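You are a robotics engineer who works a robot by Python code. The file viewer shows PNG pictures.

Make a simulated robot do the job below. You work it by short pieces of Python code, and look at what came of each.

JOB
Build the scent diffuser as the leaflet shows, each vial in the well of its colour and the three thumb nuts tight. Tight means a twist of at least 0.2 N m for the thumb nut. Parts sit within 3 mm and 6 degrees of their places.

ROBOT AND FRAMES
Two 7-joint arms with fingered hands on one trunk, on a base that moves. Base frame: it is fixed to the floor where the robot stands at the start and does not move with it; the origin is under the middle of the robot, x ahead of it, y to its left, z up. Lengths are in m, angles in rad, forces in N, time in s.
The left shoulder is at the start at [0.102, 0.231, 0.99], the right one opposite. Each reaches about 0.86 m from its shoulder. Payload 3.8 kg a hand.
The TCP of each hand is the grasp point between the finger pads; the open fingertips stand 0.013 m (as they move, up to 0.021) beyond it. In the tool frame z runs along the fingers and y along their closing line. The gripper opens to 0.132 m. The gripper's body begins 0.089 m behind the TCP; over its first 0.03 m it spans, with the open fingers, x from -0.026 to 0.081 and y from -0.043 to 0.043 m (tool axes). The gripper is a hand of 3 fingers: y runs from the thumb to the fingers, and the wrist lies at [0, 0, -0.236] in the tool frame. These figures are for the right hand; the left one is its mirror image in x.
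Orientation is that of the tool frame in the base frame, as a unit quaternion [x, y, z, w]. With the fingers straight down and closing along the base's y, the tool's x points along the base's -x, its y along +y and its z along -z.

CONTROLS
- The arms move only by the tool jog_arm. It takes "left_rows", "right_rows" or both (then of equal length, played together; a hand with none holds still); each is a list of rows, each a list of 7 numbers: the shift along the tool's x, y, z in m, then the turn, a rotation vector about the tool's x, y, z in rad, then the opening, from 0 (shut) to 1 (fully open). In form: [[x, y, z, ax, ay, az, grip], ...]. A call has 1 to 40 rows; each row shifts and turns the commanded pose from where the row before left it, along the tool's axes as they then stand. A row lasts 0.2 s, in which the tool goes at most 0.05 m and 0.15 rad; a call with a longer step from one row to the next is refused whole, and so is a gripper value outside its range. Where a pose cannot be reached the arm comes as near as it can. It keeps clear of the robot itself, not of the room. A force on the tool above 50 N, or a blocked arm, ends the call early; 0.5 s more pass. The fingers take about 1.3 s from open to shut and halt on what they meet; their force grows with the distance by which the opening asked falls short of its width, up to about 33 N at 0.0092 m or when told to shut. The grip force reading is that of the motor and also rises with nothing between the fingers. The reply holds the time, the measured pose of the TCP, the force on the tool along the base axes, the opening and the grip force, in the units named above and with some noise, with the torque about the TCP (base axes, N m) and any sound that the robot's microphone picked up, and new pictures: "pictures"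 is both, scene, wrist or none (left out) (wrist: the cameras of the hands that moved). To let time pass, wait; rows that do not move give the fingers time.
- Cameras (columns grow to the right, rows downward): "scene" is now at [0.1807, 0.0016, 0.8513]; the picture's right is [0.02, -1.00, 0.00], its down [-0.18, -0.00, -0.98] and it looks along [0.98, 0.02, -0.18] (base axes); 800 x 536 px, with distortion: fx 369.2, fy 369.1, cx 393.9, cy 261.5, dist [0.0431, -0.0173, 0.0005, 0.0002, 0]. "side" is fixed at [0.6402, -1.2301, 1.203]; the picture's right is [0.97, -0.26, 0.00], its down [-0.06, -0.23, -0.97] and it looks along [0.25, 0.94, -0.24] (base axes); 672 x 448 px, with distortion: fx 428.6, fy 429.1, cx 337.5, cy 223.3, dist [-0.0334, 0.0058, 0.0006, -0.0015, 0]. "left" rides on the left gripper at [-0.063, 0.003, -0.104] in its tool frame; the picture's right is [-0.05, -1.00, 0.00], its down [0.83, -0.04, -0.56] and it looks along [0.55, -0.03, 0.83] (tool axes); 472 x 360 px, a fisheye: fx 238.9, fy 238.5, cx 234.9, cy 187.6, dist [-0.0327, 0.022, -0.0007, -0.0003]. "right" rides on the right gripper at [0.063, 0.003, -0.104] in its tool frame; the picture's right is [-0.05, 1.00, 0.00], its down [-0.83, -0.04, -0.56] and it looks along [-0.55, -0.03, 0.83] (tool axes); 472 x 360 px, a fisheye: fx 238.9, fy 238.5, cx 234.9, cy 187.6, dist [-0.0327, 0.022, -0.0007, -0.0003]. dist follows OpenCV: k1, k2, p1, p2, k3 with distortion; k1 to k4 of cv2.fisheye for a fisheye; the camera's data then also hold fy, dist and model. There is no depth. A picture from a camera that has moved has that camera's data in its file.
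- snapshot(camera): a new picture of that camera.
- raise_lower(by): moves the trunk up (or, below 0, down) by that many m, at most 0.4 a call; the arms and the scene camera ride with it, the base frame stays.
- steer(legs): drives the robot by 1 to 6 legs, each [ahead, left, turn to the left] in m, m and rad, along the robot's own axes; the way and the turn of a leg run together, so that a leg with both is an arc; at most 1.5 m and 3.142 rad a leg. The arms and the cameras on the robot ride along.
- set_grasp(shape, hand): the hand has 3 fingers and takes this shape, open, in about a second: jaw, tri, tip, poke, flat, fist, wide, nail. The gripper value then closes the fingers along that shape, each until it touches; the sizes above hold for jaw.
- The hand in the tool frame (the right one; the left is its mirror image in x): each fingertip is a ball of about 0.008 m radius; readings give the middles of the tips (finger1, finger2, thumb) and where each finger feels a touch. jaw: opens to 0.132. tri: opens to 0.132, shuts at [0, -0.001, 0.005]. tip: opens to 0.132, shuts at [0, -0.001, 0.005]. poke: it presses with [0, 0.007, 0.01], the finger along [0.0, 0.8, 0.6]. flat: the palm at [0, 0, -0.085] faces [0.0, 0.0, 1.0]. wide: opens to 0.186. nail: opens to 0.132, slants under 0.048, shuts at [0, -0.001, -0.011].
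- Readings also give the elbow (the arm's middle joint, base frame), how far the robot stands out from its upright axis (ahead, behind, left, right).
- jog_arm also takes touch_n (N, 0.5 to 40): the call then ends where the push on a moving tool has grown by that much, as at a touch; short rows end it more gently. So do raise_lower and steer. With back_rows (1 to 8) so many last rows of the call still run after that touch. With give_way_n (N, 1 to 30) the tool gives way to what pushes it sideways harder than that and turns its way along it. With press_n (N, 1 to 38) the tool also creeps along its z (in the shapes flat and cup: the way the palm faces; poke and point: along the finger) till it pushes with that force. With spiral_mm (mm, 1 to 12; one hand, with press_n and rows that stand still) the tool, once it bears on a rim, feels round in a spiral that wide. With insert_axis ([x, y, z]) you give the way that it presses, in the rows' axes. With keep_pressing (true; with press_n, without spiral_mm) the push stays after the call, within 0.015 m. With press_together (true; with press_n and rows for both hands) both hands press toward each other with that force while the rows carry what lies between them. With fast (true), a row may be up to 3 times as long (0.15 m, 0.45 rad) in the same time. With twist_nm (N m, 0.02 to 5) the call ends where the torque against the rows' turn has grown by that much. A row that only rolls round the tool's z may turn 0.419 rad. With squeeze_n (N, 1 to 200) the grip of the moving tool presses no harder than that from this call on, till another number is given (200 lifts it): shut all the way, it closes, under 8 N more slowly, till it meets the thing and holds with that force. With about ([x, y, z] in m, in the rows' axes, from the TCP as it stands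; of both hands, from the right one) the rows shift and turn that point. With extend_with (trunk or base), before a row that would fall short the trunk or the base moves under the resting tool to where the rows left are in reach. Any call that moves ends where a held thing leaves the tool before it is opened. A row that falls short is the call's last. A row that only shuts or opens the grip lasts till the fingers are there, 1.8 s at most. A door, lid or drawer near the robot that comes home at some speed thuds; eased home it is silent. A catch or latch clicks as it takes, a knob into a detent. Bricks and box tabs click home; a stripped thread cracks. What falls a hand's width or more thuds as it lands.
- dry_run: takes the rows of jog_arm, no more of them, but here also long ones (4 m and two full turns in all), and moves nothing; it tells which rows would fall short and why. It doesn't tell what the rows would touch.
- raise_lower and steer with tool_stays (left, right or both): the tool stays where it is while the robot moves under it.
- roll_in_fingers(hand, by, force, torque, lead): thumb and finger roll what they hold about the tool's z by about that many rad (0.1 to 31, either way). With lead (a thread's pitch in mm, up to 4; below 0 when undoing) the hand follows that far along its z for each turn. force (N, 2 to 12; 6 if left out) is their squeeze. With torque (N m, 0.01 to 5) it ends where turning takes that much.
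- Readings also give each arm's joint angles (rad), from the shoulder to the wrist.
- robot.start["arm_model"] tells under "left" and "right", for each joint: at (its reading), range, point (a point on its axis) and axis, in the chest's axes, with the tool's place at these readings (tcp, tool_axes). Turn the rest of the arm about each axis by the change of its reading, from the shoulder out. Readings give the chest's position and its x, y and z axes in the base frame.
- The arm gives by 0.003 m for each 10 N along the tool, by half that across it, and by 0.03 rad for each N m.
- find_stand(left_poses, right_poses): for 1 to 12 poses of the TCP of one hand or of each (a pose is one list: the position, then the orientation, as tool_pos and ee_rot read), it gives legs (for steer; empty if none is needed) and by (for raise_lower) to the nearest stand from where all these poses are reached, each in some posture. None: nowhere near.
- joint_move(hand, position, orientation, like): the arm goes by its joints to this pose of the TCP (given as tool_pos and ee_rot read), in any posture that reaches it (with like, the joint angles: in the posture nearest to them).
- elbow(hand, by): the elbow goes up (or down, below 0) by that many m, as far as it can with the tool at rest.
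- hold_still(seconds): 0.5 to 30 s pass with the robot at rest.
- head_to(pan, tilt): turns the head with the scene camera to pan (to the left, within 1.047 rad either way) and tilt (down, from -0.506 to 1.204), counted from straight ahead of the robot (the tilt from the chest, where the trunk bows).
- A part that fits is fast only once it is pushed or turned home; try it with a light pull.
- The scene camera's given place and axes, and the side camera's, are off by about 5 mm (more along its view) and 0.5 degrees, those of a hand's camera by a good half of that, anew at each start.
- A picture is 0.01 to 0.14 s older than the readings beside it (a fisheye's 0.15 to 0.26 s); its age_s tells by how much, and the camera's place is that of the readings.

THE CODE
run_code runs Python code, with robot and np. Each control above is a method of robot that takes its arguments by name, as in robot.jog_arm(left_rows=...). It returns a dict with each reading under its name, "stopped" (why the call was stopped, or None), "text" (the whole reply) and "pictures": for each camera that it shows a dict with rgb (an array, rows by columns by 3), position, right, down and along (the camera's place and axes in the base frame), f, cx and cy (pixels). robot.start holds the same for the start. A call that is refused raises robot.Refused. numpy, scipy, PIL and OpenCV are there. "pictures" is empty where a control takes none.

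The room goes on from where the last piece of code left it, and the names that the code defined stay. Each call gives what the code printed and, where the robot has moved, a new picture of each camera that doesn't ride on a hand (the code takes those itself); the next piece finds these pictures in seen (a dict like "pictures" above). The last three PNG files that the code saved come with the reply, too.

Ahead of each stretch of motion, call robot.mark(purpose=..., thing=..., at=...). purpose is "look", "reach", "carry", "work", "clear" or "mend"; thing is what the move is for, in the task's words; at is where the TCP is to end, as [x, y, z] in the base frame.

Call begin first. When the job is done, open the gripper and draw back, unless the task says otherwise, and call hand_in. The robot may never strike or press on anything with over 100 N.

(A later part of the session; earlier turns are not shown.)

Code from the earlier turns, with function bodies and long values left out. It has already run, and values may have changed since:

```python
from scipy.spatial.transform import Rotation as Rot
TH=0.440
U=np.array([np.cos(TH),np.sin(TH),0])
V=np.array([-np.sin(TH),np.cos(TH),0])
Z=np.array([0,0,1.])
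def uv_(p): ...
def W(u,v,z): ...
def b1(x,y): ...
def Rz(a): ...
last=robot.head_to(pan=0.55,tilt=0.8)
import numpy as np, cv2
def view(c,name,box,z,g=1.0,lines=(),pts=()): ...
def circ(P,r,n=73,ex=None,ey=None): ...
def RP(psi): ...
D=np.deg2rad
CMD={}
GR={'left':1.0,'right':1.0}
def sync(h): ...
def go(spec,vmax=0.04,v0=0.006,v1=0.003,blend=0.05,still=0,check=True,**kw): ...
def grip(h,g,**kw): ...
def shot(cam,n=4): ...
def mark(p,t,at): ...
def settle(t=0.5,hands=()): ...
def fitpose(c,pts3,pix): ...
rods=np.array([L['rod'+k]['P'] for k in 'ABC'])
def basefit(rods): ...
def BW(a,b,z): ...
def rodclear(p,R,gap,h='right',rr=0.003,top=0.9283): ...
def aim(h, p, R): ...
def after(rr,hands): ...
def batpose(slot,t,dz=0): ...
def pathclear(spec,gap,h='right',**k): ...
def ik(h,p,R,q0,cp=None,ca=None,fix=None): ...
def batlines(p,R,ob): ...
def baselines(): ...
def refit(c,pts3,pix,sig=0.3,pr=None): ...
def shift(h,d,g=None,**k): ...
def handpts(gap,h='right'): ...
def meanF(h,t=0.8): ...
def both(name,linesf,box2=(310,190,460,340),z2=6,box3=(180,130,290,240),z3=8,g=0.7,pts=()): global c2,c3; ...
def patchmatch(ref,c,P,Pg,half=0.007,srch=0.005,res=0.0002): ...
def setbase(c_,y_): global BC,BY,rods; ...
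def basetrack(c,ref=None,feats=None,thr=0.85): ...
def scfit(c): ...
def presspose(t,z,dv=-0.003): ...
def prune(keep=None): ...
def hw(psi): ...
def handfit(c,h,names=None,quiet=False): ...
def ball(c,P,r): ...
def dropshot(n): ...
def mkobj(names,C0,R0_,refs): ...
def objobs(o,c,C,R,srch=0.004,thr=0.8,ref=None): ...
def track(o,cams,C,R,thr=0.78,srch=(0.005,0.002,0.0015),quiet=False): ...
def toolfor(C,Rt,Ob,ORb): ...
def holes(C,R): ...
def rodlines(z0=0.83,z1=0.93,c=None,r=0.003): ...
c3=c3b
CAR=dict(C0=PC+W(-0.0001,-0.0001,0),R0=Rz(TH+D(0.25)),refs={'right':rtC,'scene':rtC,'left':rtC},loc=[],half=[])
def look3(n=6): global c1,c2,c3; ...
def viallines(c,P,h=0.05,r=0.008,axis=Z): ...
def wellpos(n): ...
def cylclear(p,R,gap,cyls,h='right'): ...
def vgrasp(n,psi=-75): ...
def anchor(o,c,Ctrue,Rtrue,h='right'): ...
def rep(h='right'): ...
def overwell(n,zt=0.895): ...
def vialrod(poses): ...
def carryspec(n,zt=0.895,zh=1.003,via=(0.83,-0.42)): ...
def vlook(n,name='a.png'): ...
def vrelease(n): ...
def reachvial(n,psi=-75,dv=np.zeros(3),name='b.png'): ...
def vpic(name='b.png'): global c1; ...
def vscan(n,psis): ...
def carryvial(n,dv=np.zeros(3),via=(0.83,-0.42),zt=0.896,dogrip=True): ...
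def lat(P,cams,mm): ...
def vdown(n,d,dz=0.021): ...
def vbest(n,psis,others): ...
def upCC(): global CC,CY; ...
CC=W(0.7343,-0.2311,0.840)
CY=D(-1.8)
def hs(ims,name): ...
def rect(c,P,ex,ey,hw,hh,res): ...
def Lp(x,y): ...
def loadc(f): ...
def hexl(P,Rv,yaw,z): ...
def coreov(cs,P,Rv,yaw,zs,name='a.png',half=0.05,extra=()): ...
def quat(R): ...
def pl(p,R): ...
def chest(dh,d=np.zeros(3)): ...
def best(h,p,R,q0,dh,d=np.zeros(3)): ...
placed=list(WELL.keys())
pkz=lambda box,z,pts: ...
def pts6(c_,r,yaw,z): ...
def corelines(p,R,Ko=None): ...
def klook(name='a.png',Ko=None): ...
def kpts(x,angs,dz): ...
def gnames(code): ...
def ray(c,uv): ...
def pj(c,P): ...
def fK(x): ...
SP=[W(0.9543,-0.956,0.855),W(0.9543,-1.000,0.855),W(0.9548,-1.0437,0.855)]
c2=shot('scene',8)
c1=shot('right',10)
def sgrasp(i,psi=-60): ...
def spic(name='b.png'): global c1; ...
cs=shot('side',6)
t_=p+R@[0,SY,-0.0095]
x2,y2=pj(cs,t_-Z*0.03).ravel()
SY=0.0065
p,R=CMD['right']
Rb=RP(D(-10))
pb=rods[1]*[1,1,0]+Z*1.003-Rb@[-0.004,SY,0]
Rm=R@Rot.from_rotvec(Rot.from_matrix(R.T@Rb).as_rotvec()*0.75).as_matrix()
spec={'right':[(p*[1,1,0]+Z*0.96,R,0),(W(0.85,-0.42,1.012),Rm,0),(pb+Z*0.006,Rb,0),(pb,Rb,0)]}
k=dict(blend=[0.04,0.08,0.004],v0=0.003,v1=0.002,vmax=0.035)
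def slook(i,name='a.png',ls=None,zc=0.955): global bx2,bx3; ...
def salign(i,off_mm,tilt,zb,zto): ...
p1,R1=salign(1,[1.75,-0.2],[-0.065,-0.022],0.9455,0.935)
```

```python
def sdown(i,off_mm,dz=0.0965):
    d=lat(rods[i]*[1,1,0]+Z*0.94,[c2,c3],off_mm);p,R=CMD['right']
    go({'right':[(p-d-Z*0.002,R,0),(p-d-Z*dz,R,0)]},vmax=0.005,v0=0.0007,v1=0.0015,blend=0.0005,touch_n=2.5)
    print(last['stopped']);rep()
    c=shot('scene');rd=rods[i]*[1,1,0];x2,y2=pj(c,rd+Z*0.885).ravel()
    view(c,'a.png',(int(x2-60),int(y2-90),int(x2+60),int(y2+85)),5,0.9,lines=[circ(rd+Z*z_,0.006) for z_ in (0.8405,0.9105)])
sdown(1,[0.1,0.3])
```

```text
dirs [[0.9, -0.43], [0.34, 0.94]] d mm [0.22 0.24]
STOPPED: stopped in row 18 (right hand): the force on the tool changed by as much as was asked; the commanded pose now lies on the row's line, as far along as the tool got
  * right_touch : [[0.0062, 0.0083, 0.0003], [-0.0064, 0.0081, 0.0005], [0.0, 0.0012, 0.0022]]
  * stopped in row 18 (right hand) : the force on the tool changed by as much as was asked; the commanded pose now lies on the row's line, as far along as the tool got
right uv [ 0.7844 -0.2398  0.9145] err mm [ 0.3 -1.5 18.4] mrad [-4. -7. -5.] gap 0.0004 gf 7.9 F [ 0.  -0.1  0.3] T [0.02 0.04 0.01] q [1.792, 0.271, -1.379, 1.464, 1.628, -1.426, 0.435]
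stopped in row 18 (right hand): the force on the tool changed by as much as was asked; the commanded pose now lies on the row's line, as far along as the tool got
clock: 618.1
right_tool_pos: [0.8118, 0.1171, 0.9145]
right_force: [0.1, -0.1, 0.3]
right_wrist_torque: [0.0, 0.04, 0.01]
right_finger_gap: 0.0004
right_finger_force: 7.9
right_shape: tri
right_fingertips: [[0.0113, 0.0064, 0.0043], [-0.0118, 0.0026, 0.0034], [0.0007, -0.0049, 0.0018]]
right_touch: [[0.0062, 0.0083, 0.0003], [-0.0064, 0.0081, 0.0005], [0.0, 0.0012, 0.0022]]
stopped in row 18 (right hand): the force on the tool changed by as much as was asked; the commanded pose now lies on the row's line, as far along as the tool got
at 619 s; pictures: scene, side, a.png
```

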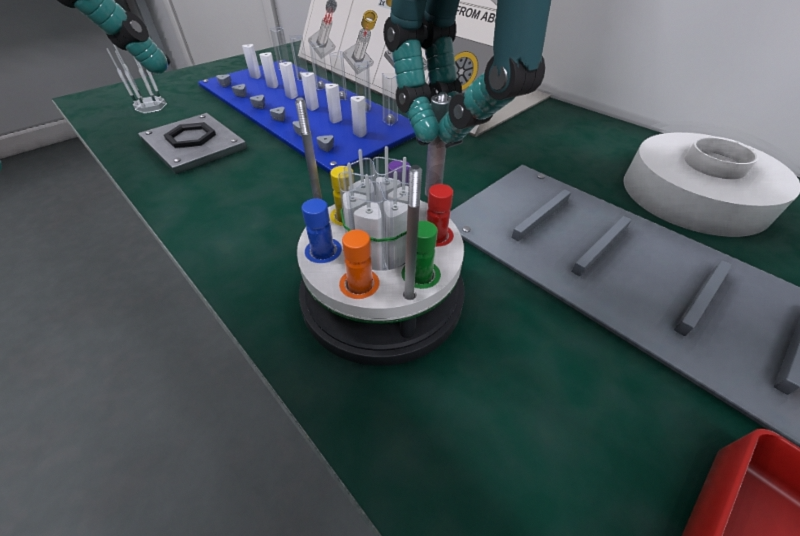

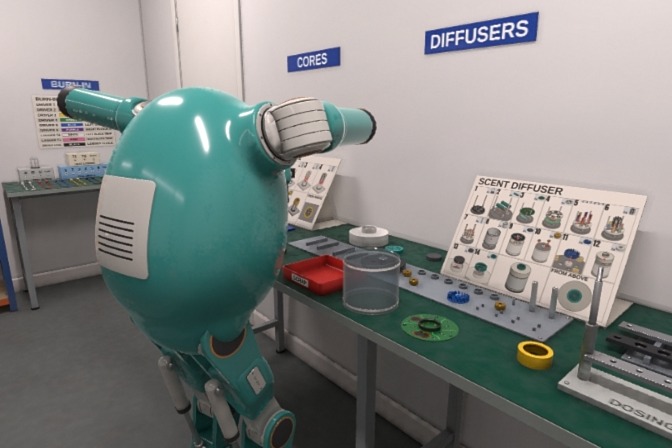

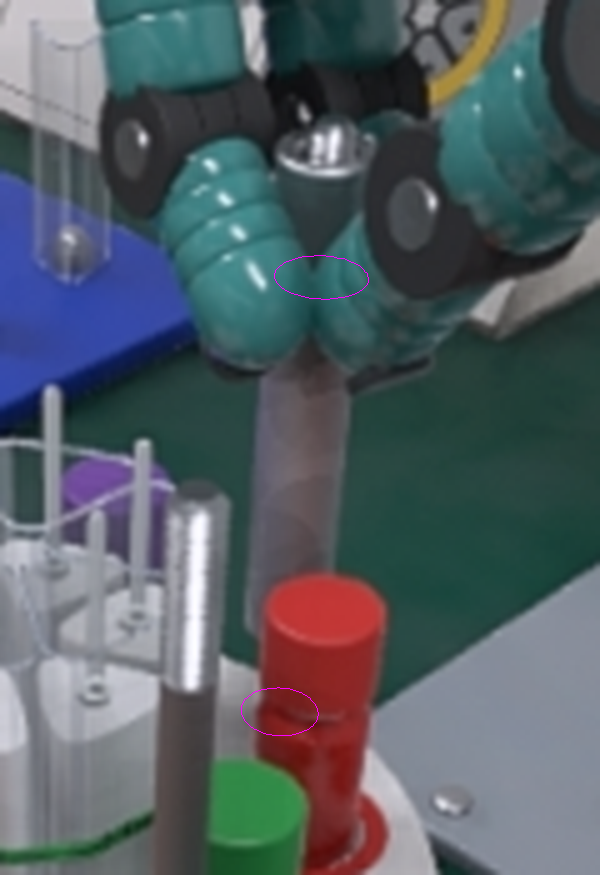

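```python
p,R=CMD['right'];print(uv_(p))
go({'right':[(p-Z*0.0165,R,0)]},vmax=0.003,v0=0.002,v1=0.0012,touch_n=4)
print(last['stopped']);rep()
def sview(i,name='a.png'):
    c=shot('scene');rd=rods[i]*[1,1,0];x2,y2=pj(c,rd+Z*0.885).ravel()
    view(c,name,(int(x2-60),int(y2-90),int(x2+60),int(y2+85)),5,0.9,lines=[circ(rd+Z*z_,0.006) for z_ in (0.8405,0.9105)])
sview(1)
```

```text
[ 0.7844 -0.2398  0.9145]
  * right_touch : [[0.0065, 0.0077, 0.0008], [-0.0062, 0.0081, -0.0001], [0.0002, 0.0019, 0.0024]]
right uv [ 0.7842 -0.2392  0.8972] err mm [-0.1  0.6 -0.8] mrad [ 2. -1. -0.] gap 0.0003 gf 8.0 F [-0.5 -0.1  0.1] T [0.03 0.02 0.02] q [1.766, 0.258, -1.398, 1.452, 1.602, -1.405, 0.429]
None
clock: 625.0
right_tool_pos: [0.8114, 0.1176, 0.8972]
right_force: [-0.4, -0.3, 0.1]
right_wrist_torque: [0.02, 0.03, 0.02]
right_finger_gap: 0.0003
right_finger_force: 8.0
right_shape: tri
right_fingertips: [[0.0116, 0.0043, 0.0042], [-0.0118, 0.0026, 0.0034], [0.0007, -0.0049, 0.0018]]
right_touch: [[0.0065, 0.0077, 0.0008], [-0.0062, 0.0081, -0.0001], [0.0002, 0.0019, 0.0024]]
at 626 s; pictures: scene, side, a.png
```

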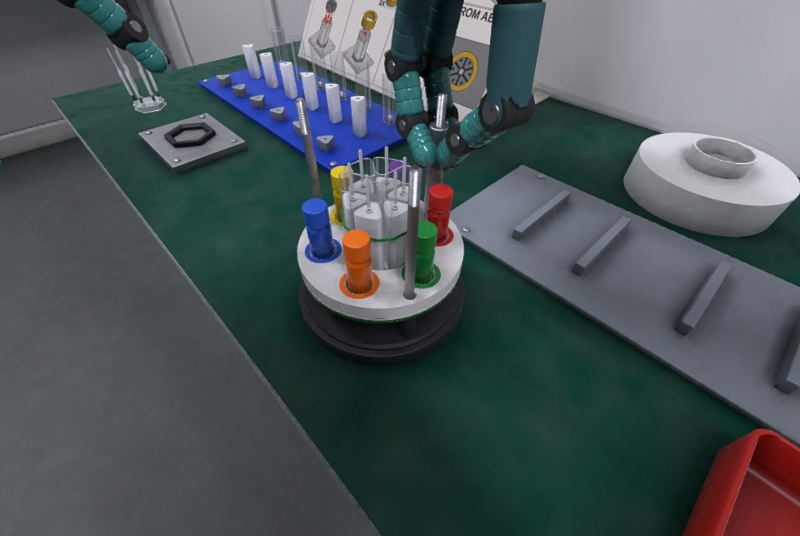

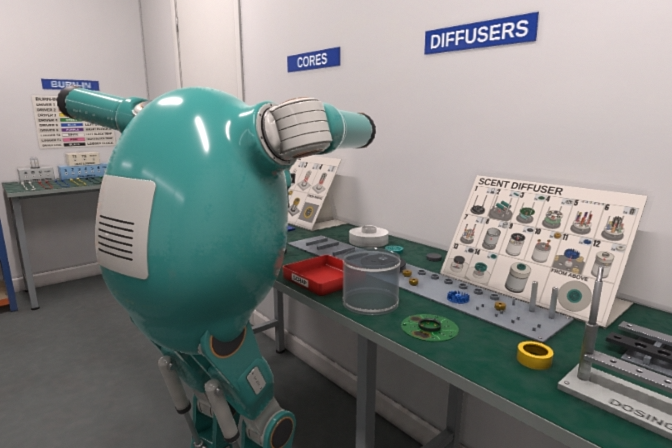

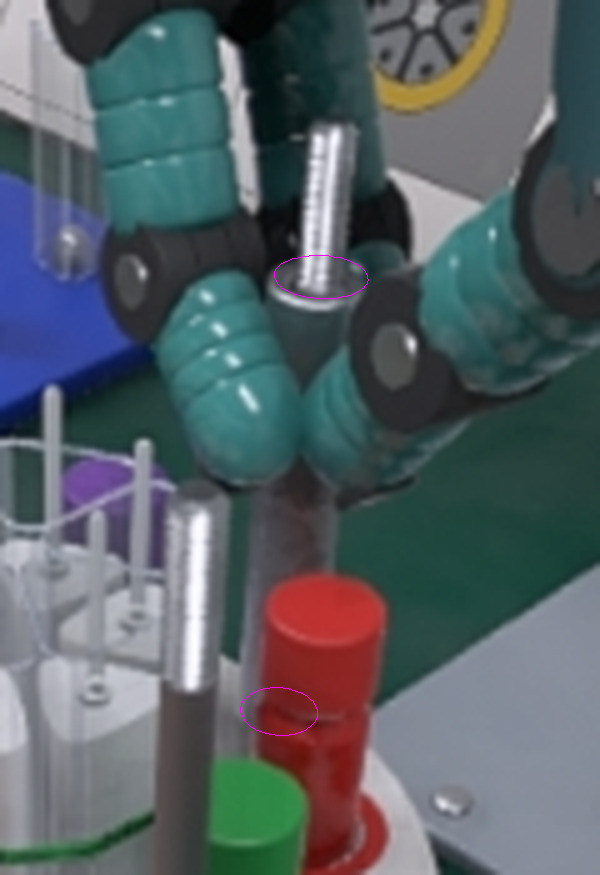

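```python
p,R=CMD['right']
go({'right':[(p-Z*0.003,R,0)]},vmax=0.0007,v0=0.0007,v1=0.0007,touch_n=2.5)
settle(0.5,['right']);rep()
look3();cy=[(wellpos(m_),0.008,0.879) for m_ in placed]+[(CC,0.025,0.894),(CC,0.0175,0.906)]
p,R=CMD['right'];print(uv_(p))
for dz in (0,0.004,0.008):
    print(dz,[cylclear(p-Z*dz,R,g_,cy).round(1)[[0,5,6,7]] for g_ in (0.0,0.008,0.016)])
x3,y3=pj(c3,rods[1]*[1,1,0]+Z*0.89).ravel();x2,y2=pj(c2,rods[1]*[1,1,0]+Z*0.885).ravel()
ls=[circ(rods[1]*[1,1,0]+Z*z_,0.006) for z_ in (0.8405,0.9085)]
hs([view(c2,None,(int(x2-50),int(y2-70),int(x2+50),int(y2+70)),7,0.9,lines=ls),view(c3,None,(int(x3-35),int(y3-45),int(x3+35),int(y3+45)),11,0.9,lines=ls)],'a.png')
scS=c2
```

```text
STOPPED: stopped in row 5 (right hand): the force on the tool changed by as much as was asked; the commanded pose now lies on the row's line, as far along as the tool got
  * right_touch : [[0.0056, 0.0079, 0.0016], [-0.0062, 0.0083, -0.0009], [0.0002, 0.0018, 0.0016]]
  * stopped in row 5 (right hand) : the force on the tool changed by as much as was asked; the commanded pose now lies on the row's line, as far along as the tool got
right uv [ 0.7848 -0.2391  0.8973] err mm [0.5 0.8 2.3] mrad [ 2. -1. -0.] gap 0.0004 gf 7.8 F [-0.1 -0.5  1.8] T [0.03 0.01 0.03] q [1.765, 0.257, -1.398, 1.452, 1.6, -1.405, 0.429]
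  * right_touch : [[0.0054, 0.008, 0.0007], [-0.0056, 0.0078, -0.0011], [0.0005, 0.0018, 0.0029]]
right uv [ 0.7849 -0.239   0.8973] err mm [0.  0.1 0. ] mrad [0. 0. 0.] gap 0.0004 gf 7.6 F [ 0.5 -0.3  1.4] T [-0.02 -0.05 -0.03] q [1.765, 0.257, -1.398, 1.45, 1.6, -1.405, 0.429]
clock: 632.6
right_tool_pos: [0.8119, 0.1181, 0.8973]
right_force: [0.6, 0.0, 1.4]
right_mean force: [0.43, -0.45, 1.07]
right_wrist_torque: [0.0, -0.05, -0.03]
right_finger_gap: 0.0004
right_finger_force: 7.6
right_shape: tri
right_fingertips: [[0.0116, 0.0043, 0.0042], [-0.0121, 0.0017, 0.0027], [0.0007, -0.0049, 0.0018]]
right_touch: [[0.0054, 0.008, 0.0007], [-0.0056, 0.0078, -0.0011], [0.0005, 0.0018, 0.0029]]
[ 0.7848 -0.2391  0.8973]
0 [array([ 8.3,  8.6,  6.5, 14. ]), array([ 7.5,  7. ,  7.6, 15.1]), array([ 7.2,  6.1,  9. , 16.5])]
0.004 [array([ 4.8,  5.5,  6.5, 14. ]), array([ 3.9,  3.4,  7.6, 15.1]), array([ 3.5,  2.2,  9. , 16.5])]
0.008 [array([ 1.7,  2.9,  6.5, 14. ]), array([ 0.5,  0.2,  7.6, 15.1]), array([-0. , -1.6,  9. , 16.5])]
at 636 s; pictures: scene, side, a.png
```

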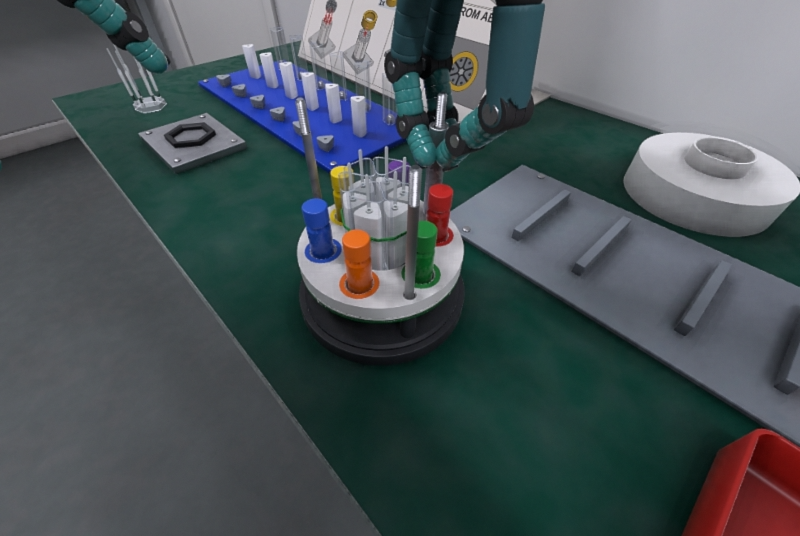

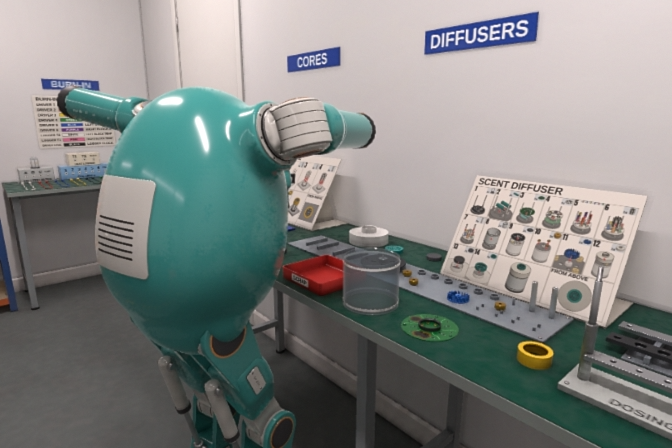

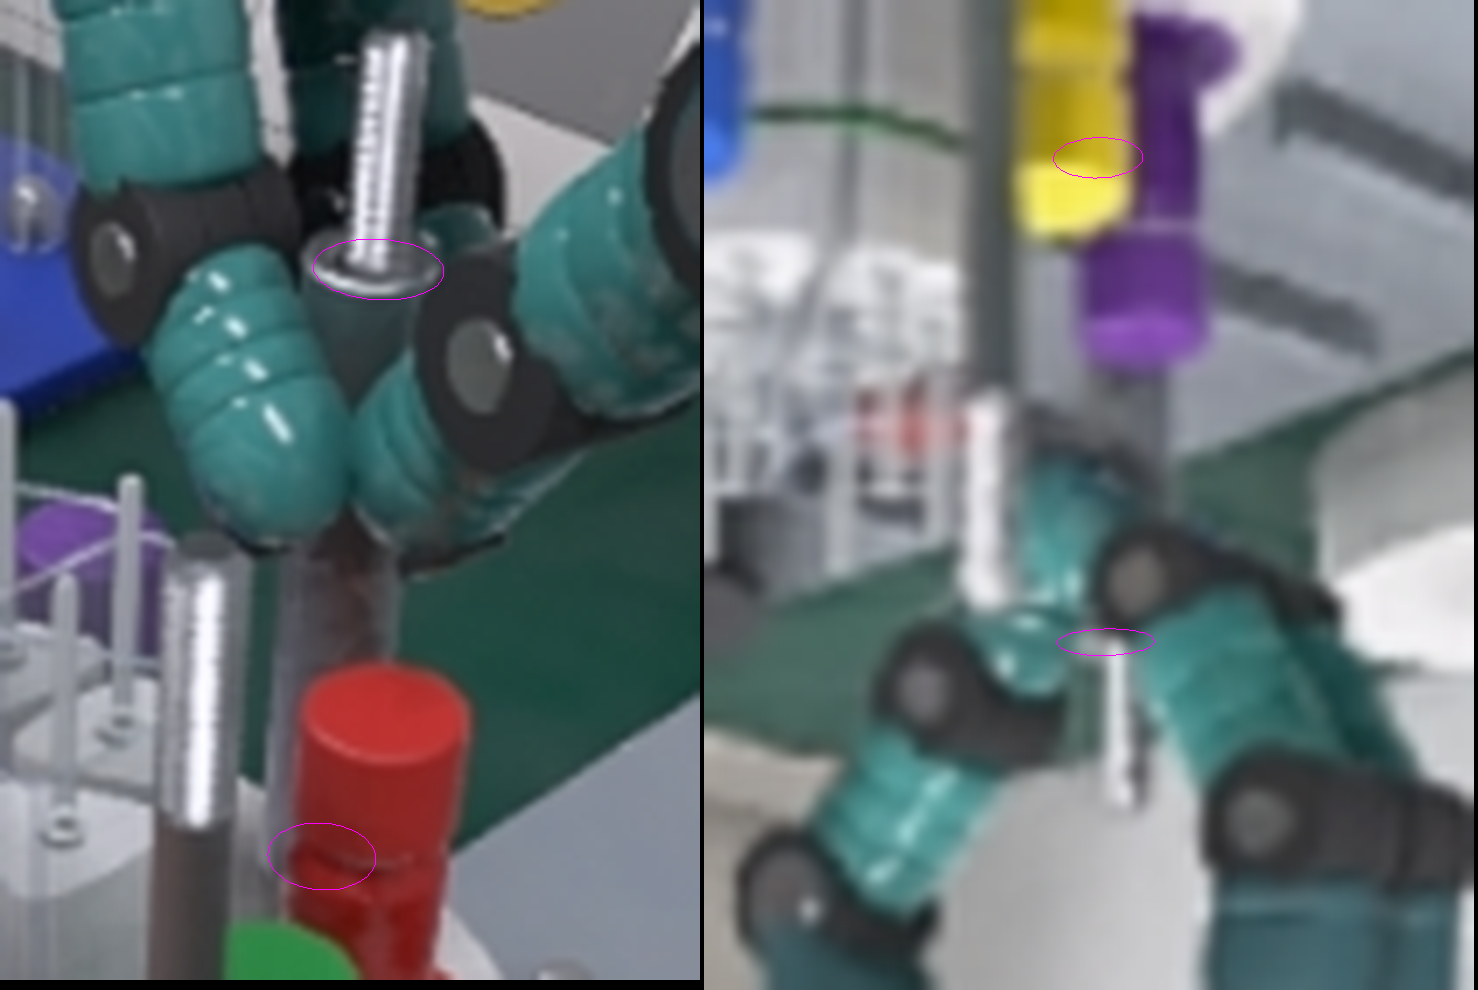

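```python
def rows_(h,steps,**kw):
    p,R=CMD[h];rows=[]
    for d_,g_ in steps: rows.append(list(map(float,R.T@d_))+[0,0,0,float(g_)]);p=p+d_
    r_=robot.jog_arm(**{h+'_rows':rows},**kw);CMD[h]=(p,R);GR[h]=steps[-1][1];after(r_,[h])
    if r_['stopped']: sync(h)
    return r_
mark('clear','spacer sleeve',CMD['right'][0]+Z*0.09)
rows_('right',[(-Z*0.001,0),(-Z*0.001,0)]+[(-Z*0.0005,g_) for g_ in np.linspace(0.012,0.06,5)]+[(Z*0,0.06)]*2)
rep()
c2=shot('scene');hs([view(scS,None,(int(x2-50),int(y2-70),int(x2+50),int(y2+70)),7,0.9,lines=ls),view(c2,None,(int(x2-50),int(y2-70),int(x2+50),int(y2+70)),7,0.9,lines=ls)],'a.png')
```

```text
* right_touch : [None, [-0.0047, 0.0091, 0.0063], None]
right uv [ 0.7853 -0.2378  0.8927] err mm [ 0.5  1.3 -0.1] mrad [0. 0. 0.] gap 0.0066 gf 0.1 F [0.5 0.6 0.3] T [ 0.02 -0.01 -0.01] q [1.759, 0.253, -1.401, 1.449, 1.595, -1.4, 0.429]
clock: 638.5
right_tool_pos: [0.8118, 0.1194, 0.8927]
right_force: [0.2, 0.8, 0.3]
right_mean force: [-0.22, -0.02, -0.18]
right_wrist_torque: [0.02, 0.0, -0.01]
right_finger_gap: 0.0066
right_finger_force: 0.1
right_shape: tri
right_fingertips: [[0.0115, 0.0128, 0.0065], [-0.0122, 0.0139, 0.0061], [-0.0002, -0.0131, 0.0031]]
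right_touch: [-, [-0.0047, 0.0091, 0.0063], -]
at 640 s; pictures: scene, side, a.png
```

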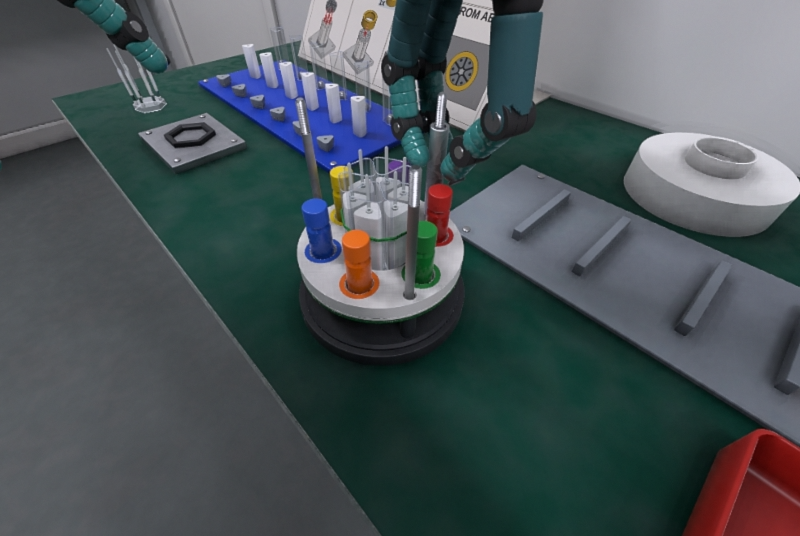

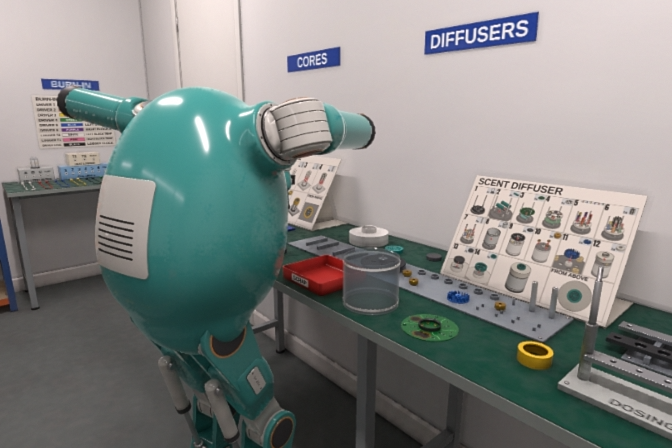

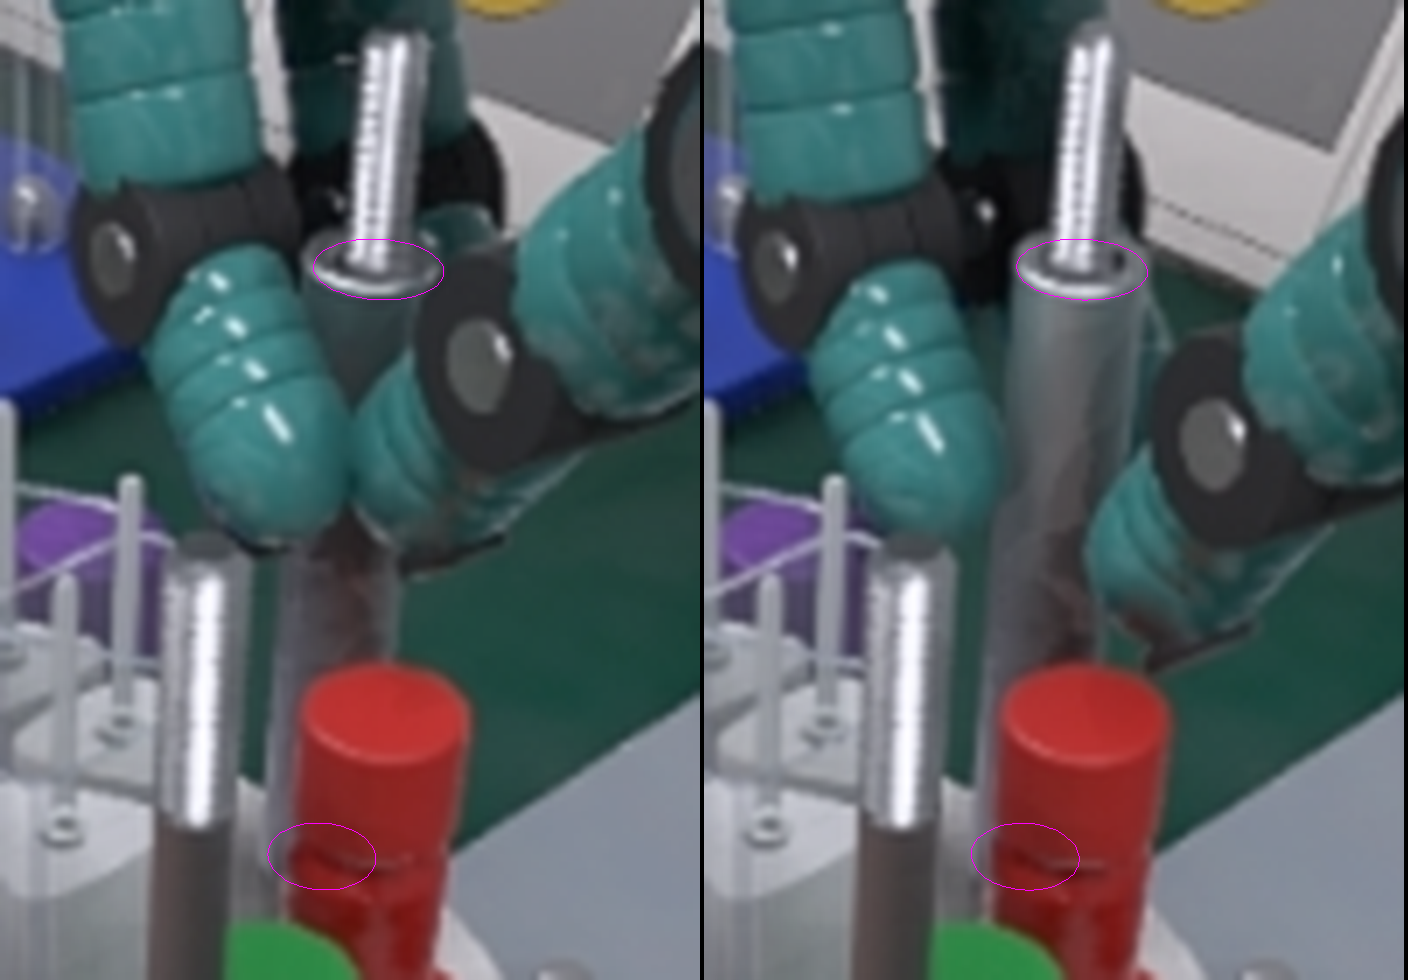

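```python
SY=0.004
def sgrasp(i,psi=-60): 
    R=RP(D(psi));return SP[i]*[1,1,0]+U*0.001+V*0.0016+Z*0.847-R[:,1]*SY,R
def reachsp(i,g0,dy=0.0,via=(0.84,-0.42),dv=np.zeros(3)):
    p,R=CMD['right'];pg,Rg=sgrasp(i);pg=pg+dv
    Rm=R@Rot.from_rotvec(Rot.from_matrix(R.T@Rg).as_rotvec()*0.3).as_matrix()
    p1=p+R@[0,dy,0]
    spec={'right':[(p1+Z*0.008,R,g0),(p1*[1,1,0]+Z*0.98,R,g0),(W(via[0],via[1],0.98),Rm,0.2),(pg*[1,1,0]+Z*0.93,Rg,0.2),(pg,Rg,0.2)]}
    k=dict(blend=[0.002,0.025,0.08,0.04],v0=0.003,v1=0.002)
    mark('reach','spacer sleeve',pg);go(spec,still=2,**k);spic()
def spic(name='b.png'):
    global c1
    c1=shot('right');p,R=CMD['right'];off=(c1['position']-(p+R@[0.063,0.003,-0.104]))
    view(c1,name,(180,120,300,240),6,0.85,lines=[circ(p+R@[0,SY,-0.008]+off,0.006),circ(p+R@[0,SY,0.0625]+off,0.006)])
reachsp(1,0.16,dy=0.002)
c2=shot('scene');print(uv_(track(CAR,[c2],CC,Rz(TH+CY),quiet=True)[0]))
```

```text
right uv [ 0.9528 -0.9982  0.8455] err mm [ 0.9  2.2 -1.5] mrad [-2.  7.  2.] gap 0.0253 gf 0.2 F [-0.5  0.4 -0.7] T [-0.03  0.01  0.01] q [1.155, 1.791, -1.6, 1.377, 2.009, -1.0, -0.532]
[ 0.7343 -0.2311  0.84  ]
at 648 s; pictures: scene, side, b.png
```

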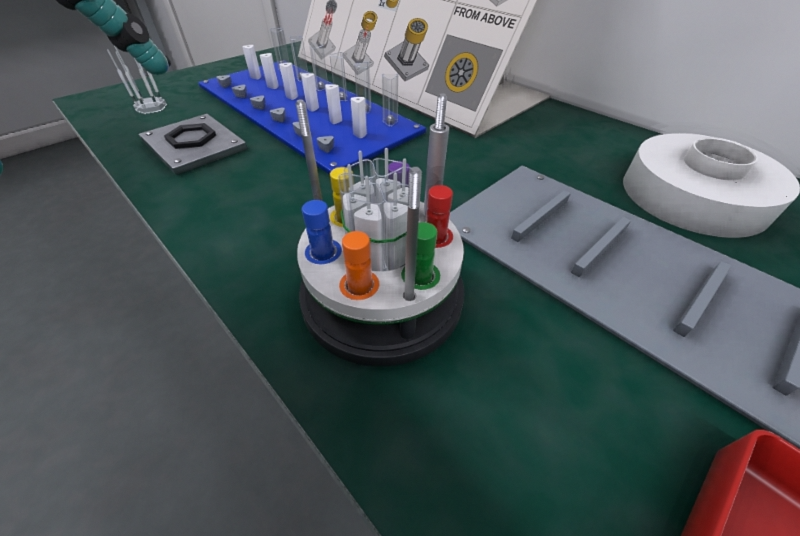

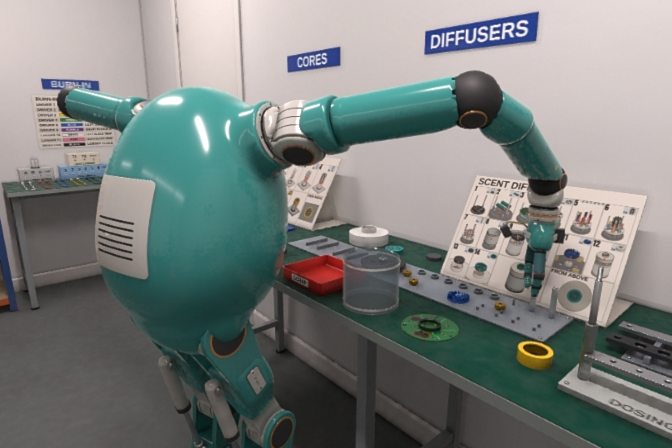

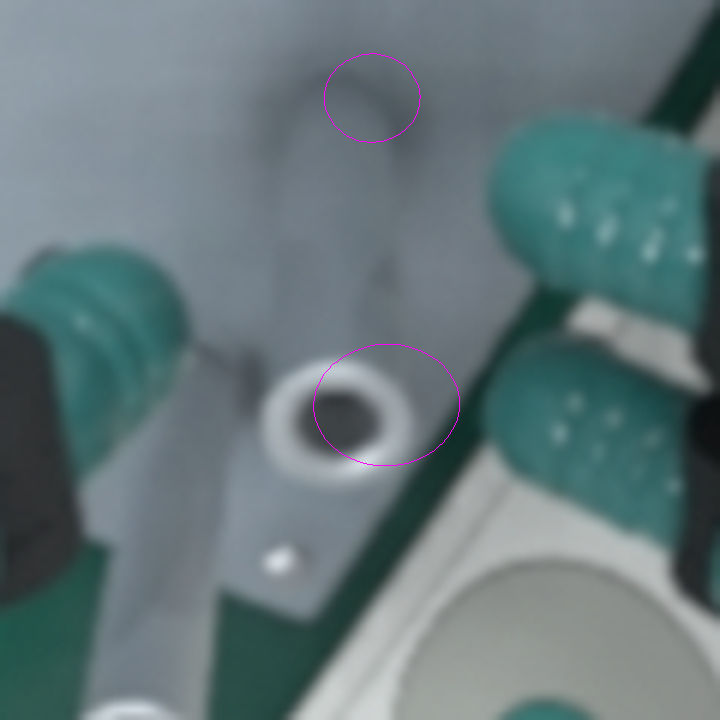

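```python
p,R=CMD['right']
shift('right',R@[-0.0012,-0.0033,0],g=0.14,v0=0.002,v1=0.002)
grip('right',0,squeeze_n=4);settle(0.5,['right']);rep();spic()
```

```text
right uv [ 0.9516 -1.0013  0.8446] err mm [ 2.   1.8 -2.4] mrad [ 1. 10.  4.] gap 0.022 gf 3.7 F [ 0.5 -0.   0.2] T [-0.02 -0.    0.  ] q [1.152, 1.796, -1.6, 1.381, 2.012, -0.998, -0.539]
  * right_touch : [[0.0043, 0.0063, 0.0054], [-0.0061, 0.0068, 0.0056], [-0.0009, -0.0014, 0.0056]]
right uv [ 0.9516 -1.0012  0.8447] err mm [ 2.   1.9 -2.3] mrad [ 1. 10.  4.] gap 0.0009 gf 4.2 F [-0.2  0.3  0.5] T [0.02 0.   0.  ] q [1.152, 1.796, -1.6, 1.381, 2.012, -0.998, -0.538]
  * right_touch : [[0.0054, 0.0055, 0.0036], [-0.0062, 0.0074, 0.0045], [-0.0011, -0.0013, 0.0042]]
right uv [ 0.9516 -1.0013  0.8446] err mm [ 2.   1.8 -2.4] mrad [ 1. 10.  4.] gap 0.0008 gf 3.1 F [-0.5  0.6 -0.6] T [ 0.01 -0.02  0.03] q [1.152, 1.796, -1.6, 1.381, 2.012, -0.998, -0.538]
clock: 655.4
right_tool_pos: [1.2874, -0.5006, 0.8446]
right_force: [-0.7, 0.3, -0.6]
right_mean force: [0.23, -0.1, 0.03]
right_wrist_torque: [0.02, -0.01, 0.03]
right_finger_gap: 0.0008
right_finger_force: 3.1
right_shape: tri
right_fingertips: [[0.0122, 0.0057, 0.0034], [-0.0114, 0.0105, 0.0053], [-0.0001, -0.0076, 0.0045]]
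right_touch: [[0.0054, 0.0055, 0.0036], [-0.0062, 0.0074, 0.0045], [-0.0011, -0.0013, 0.0042]]
at 656 s; pictures: scene, side, b.png
```

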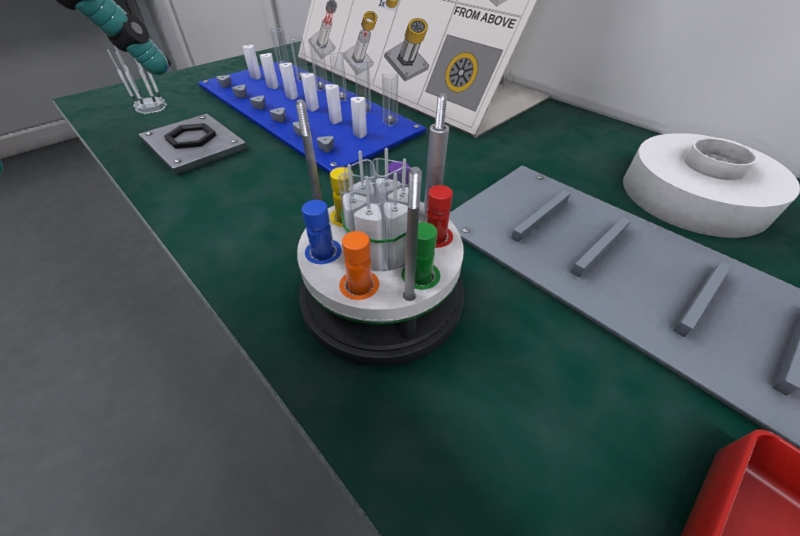

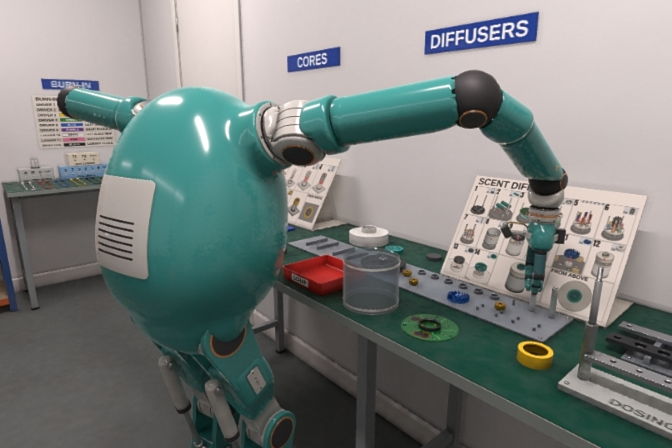

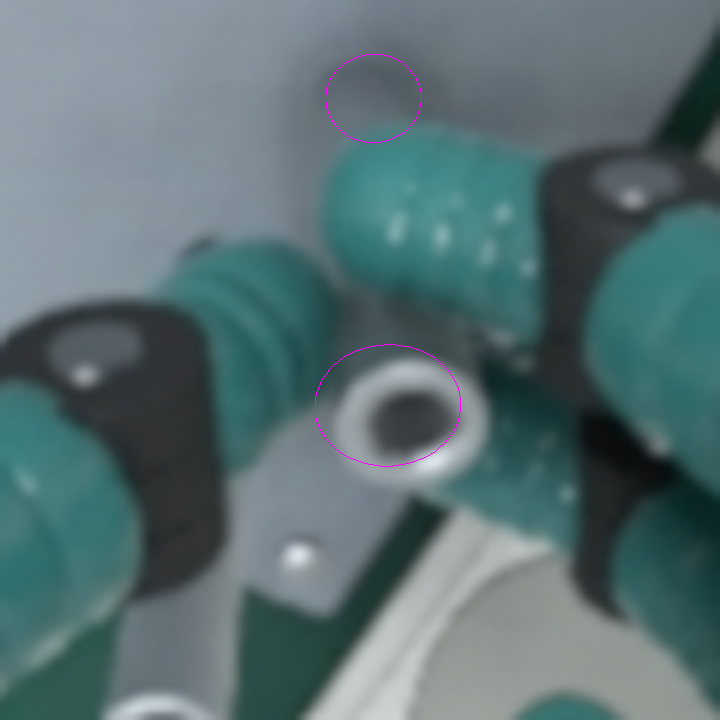

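```python
SY=0.0055
def carrysp(i,psi,dy,zt=0.998,via=(0.84,-0.42),xo=0.0):
    p,R=CMD['right'];Rb=RP(D(psi));p1=p+R@[0,dy,0]
    pb=rods[i]*[1,1,0]+Z*zt-Rb@[xo,SY,0]
    Rm=R@Rot.from_rotvec(Rot.from_matrix(R.T@Rb).as_rotvec()*0.75).as_matrix()
    spec={'right':[(p1,R,0),(p1+Z*0.025,R,0),(p1*[1,1,0]+Z*0.96,R,0),(W(via[0],via[1],1.015),Rm,0),(pb+Z*0.014,Rb,0),(pb,Rb,0)]}
    k=dict(blend=[0.0003,0.002,0.04,0.08,0.008],v0=0.0015,v1=0.002,vmax=0.035)
    mark('carry','spacer sleeve',rods[i]*[1,1,0]+Z*0.898)
    go(spec,still=2,**k);slook(i)
carrysp(0,-70,-0.0025)
```

```text
* right_touch : [[0.0052, 0.006, 0.0043], [-0.0055, 0.0078, 0.0045], [-0.0013, 0.0, 0.0051]]
right uv [ 0.7129 -0.1836  0.9973] err mm [-0.3 -0.4 -0.7] mrad [5. 7. 0.] gap 0.0 gf 2.6 F [-0.3 -0.9 -0.1] T [-0.   -0.01  0.  ] q [2.016, 0.075, -1.288, 1.325, 1.735, -1.543, 1.593]
at 667 s; pictures: scene, side, a.png
```

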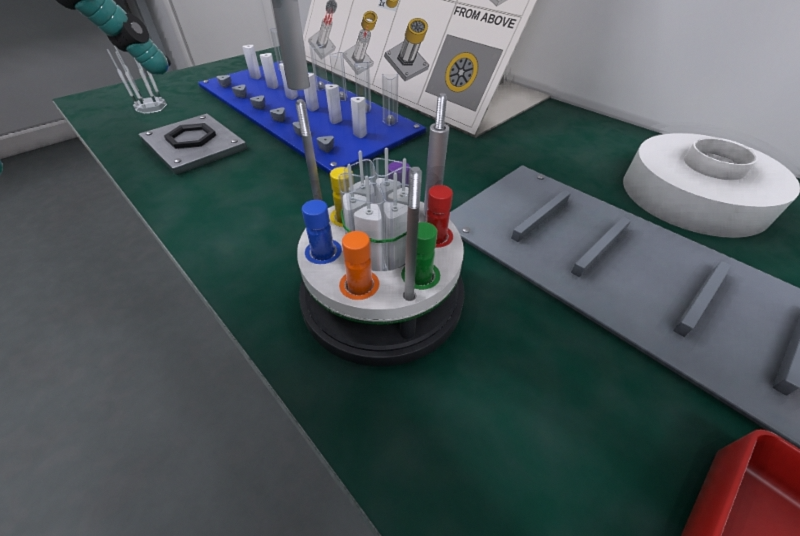

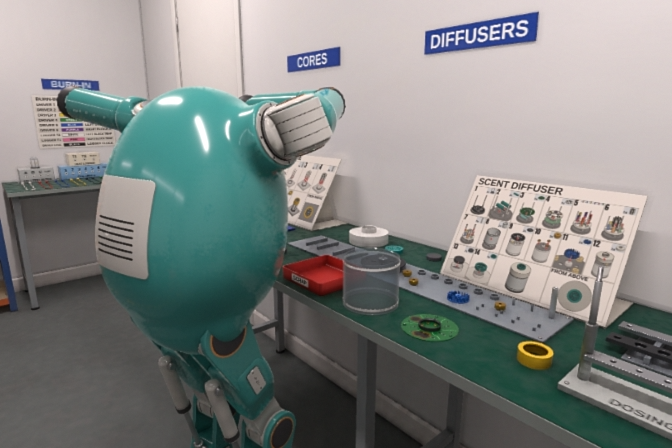

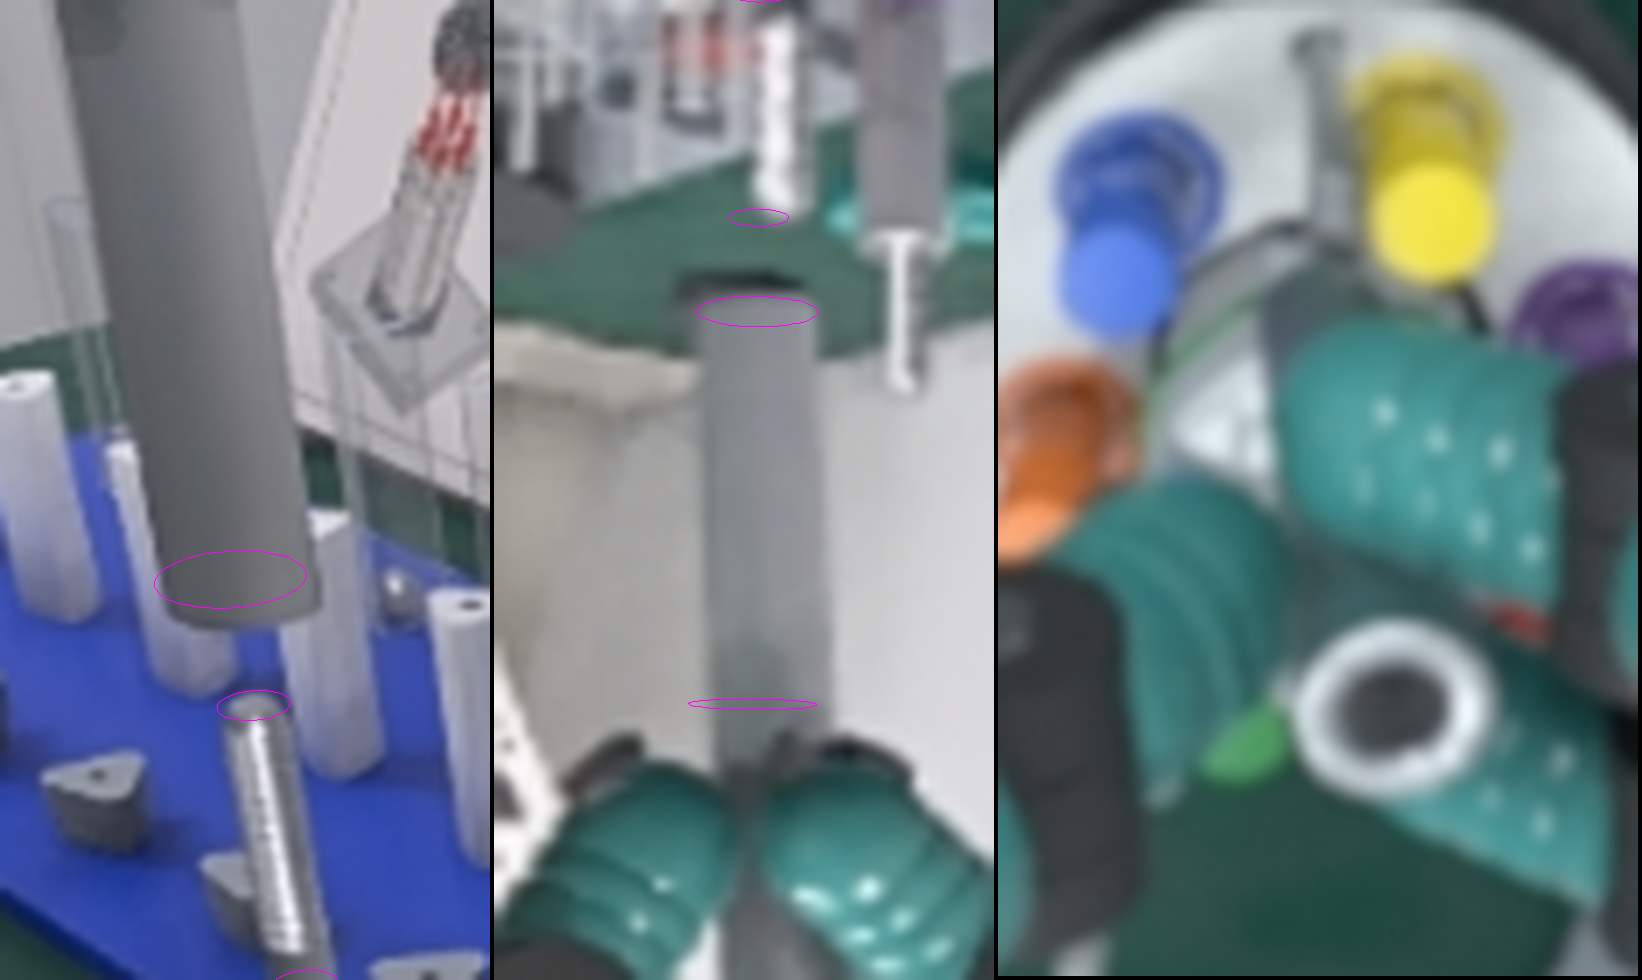

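```python
p1,R1=salign(0,[0.65,-2.1],[0.02,0.043],0.9385,0.934)
go({'right':[(p1,R1,0)]},vmax=0.003,v0=0.002,v1=0.002,still=2)
slook(0)
```

```text
dirs [[1.0, -0.07], [0.4, 0.92]] d mm [ 0.48 -2.49]
dirs [[1.0, -0.07], [0.4, 0.92]] d mm [22.54 37.11]
  * right_touch : [[0.0054, 0.0062, 0.0048], [-0.0066, 0.0066, 0.0049], [-0.003, -0.001, 0.0046]]
right uv [ 0.7132 -0.1818  0.9948] err mm [1.5 0.4 1.5] mrad [ 5. 11.  1.] gap 0.0 gf 2.8 F [ 0.  -0.1 -0.1] T [-0.    0.04  0.02] q [2.016, 0.08, -1.3, 1.363, 1.702, -1.518, 1.627]
at 676 s; pictures: scene, side, a.png
```

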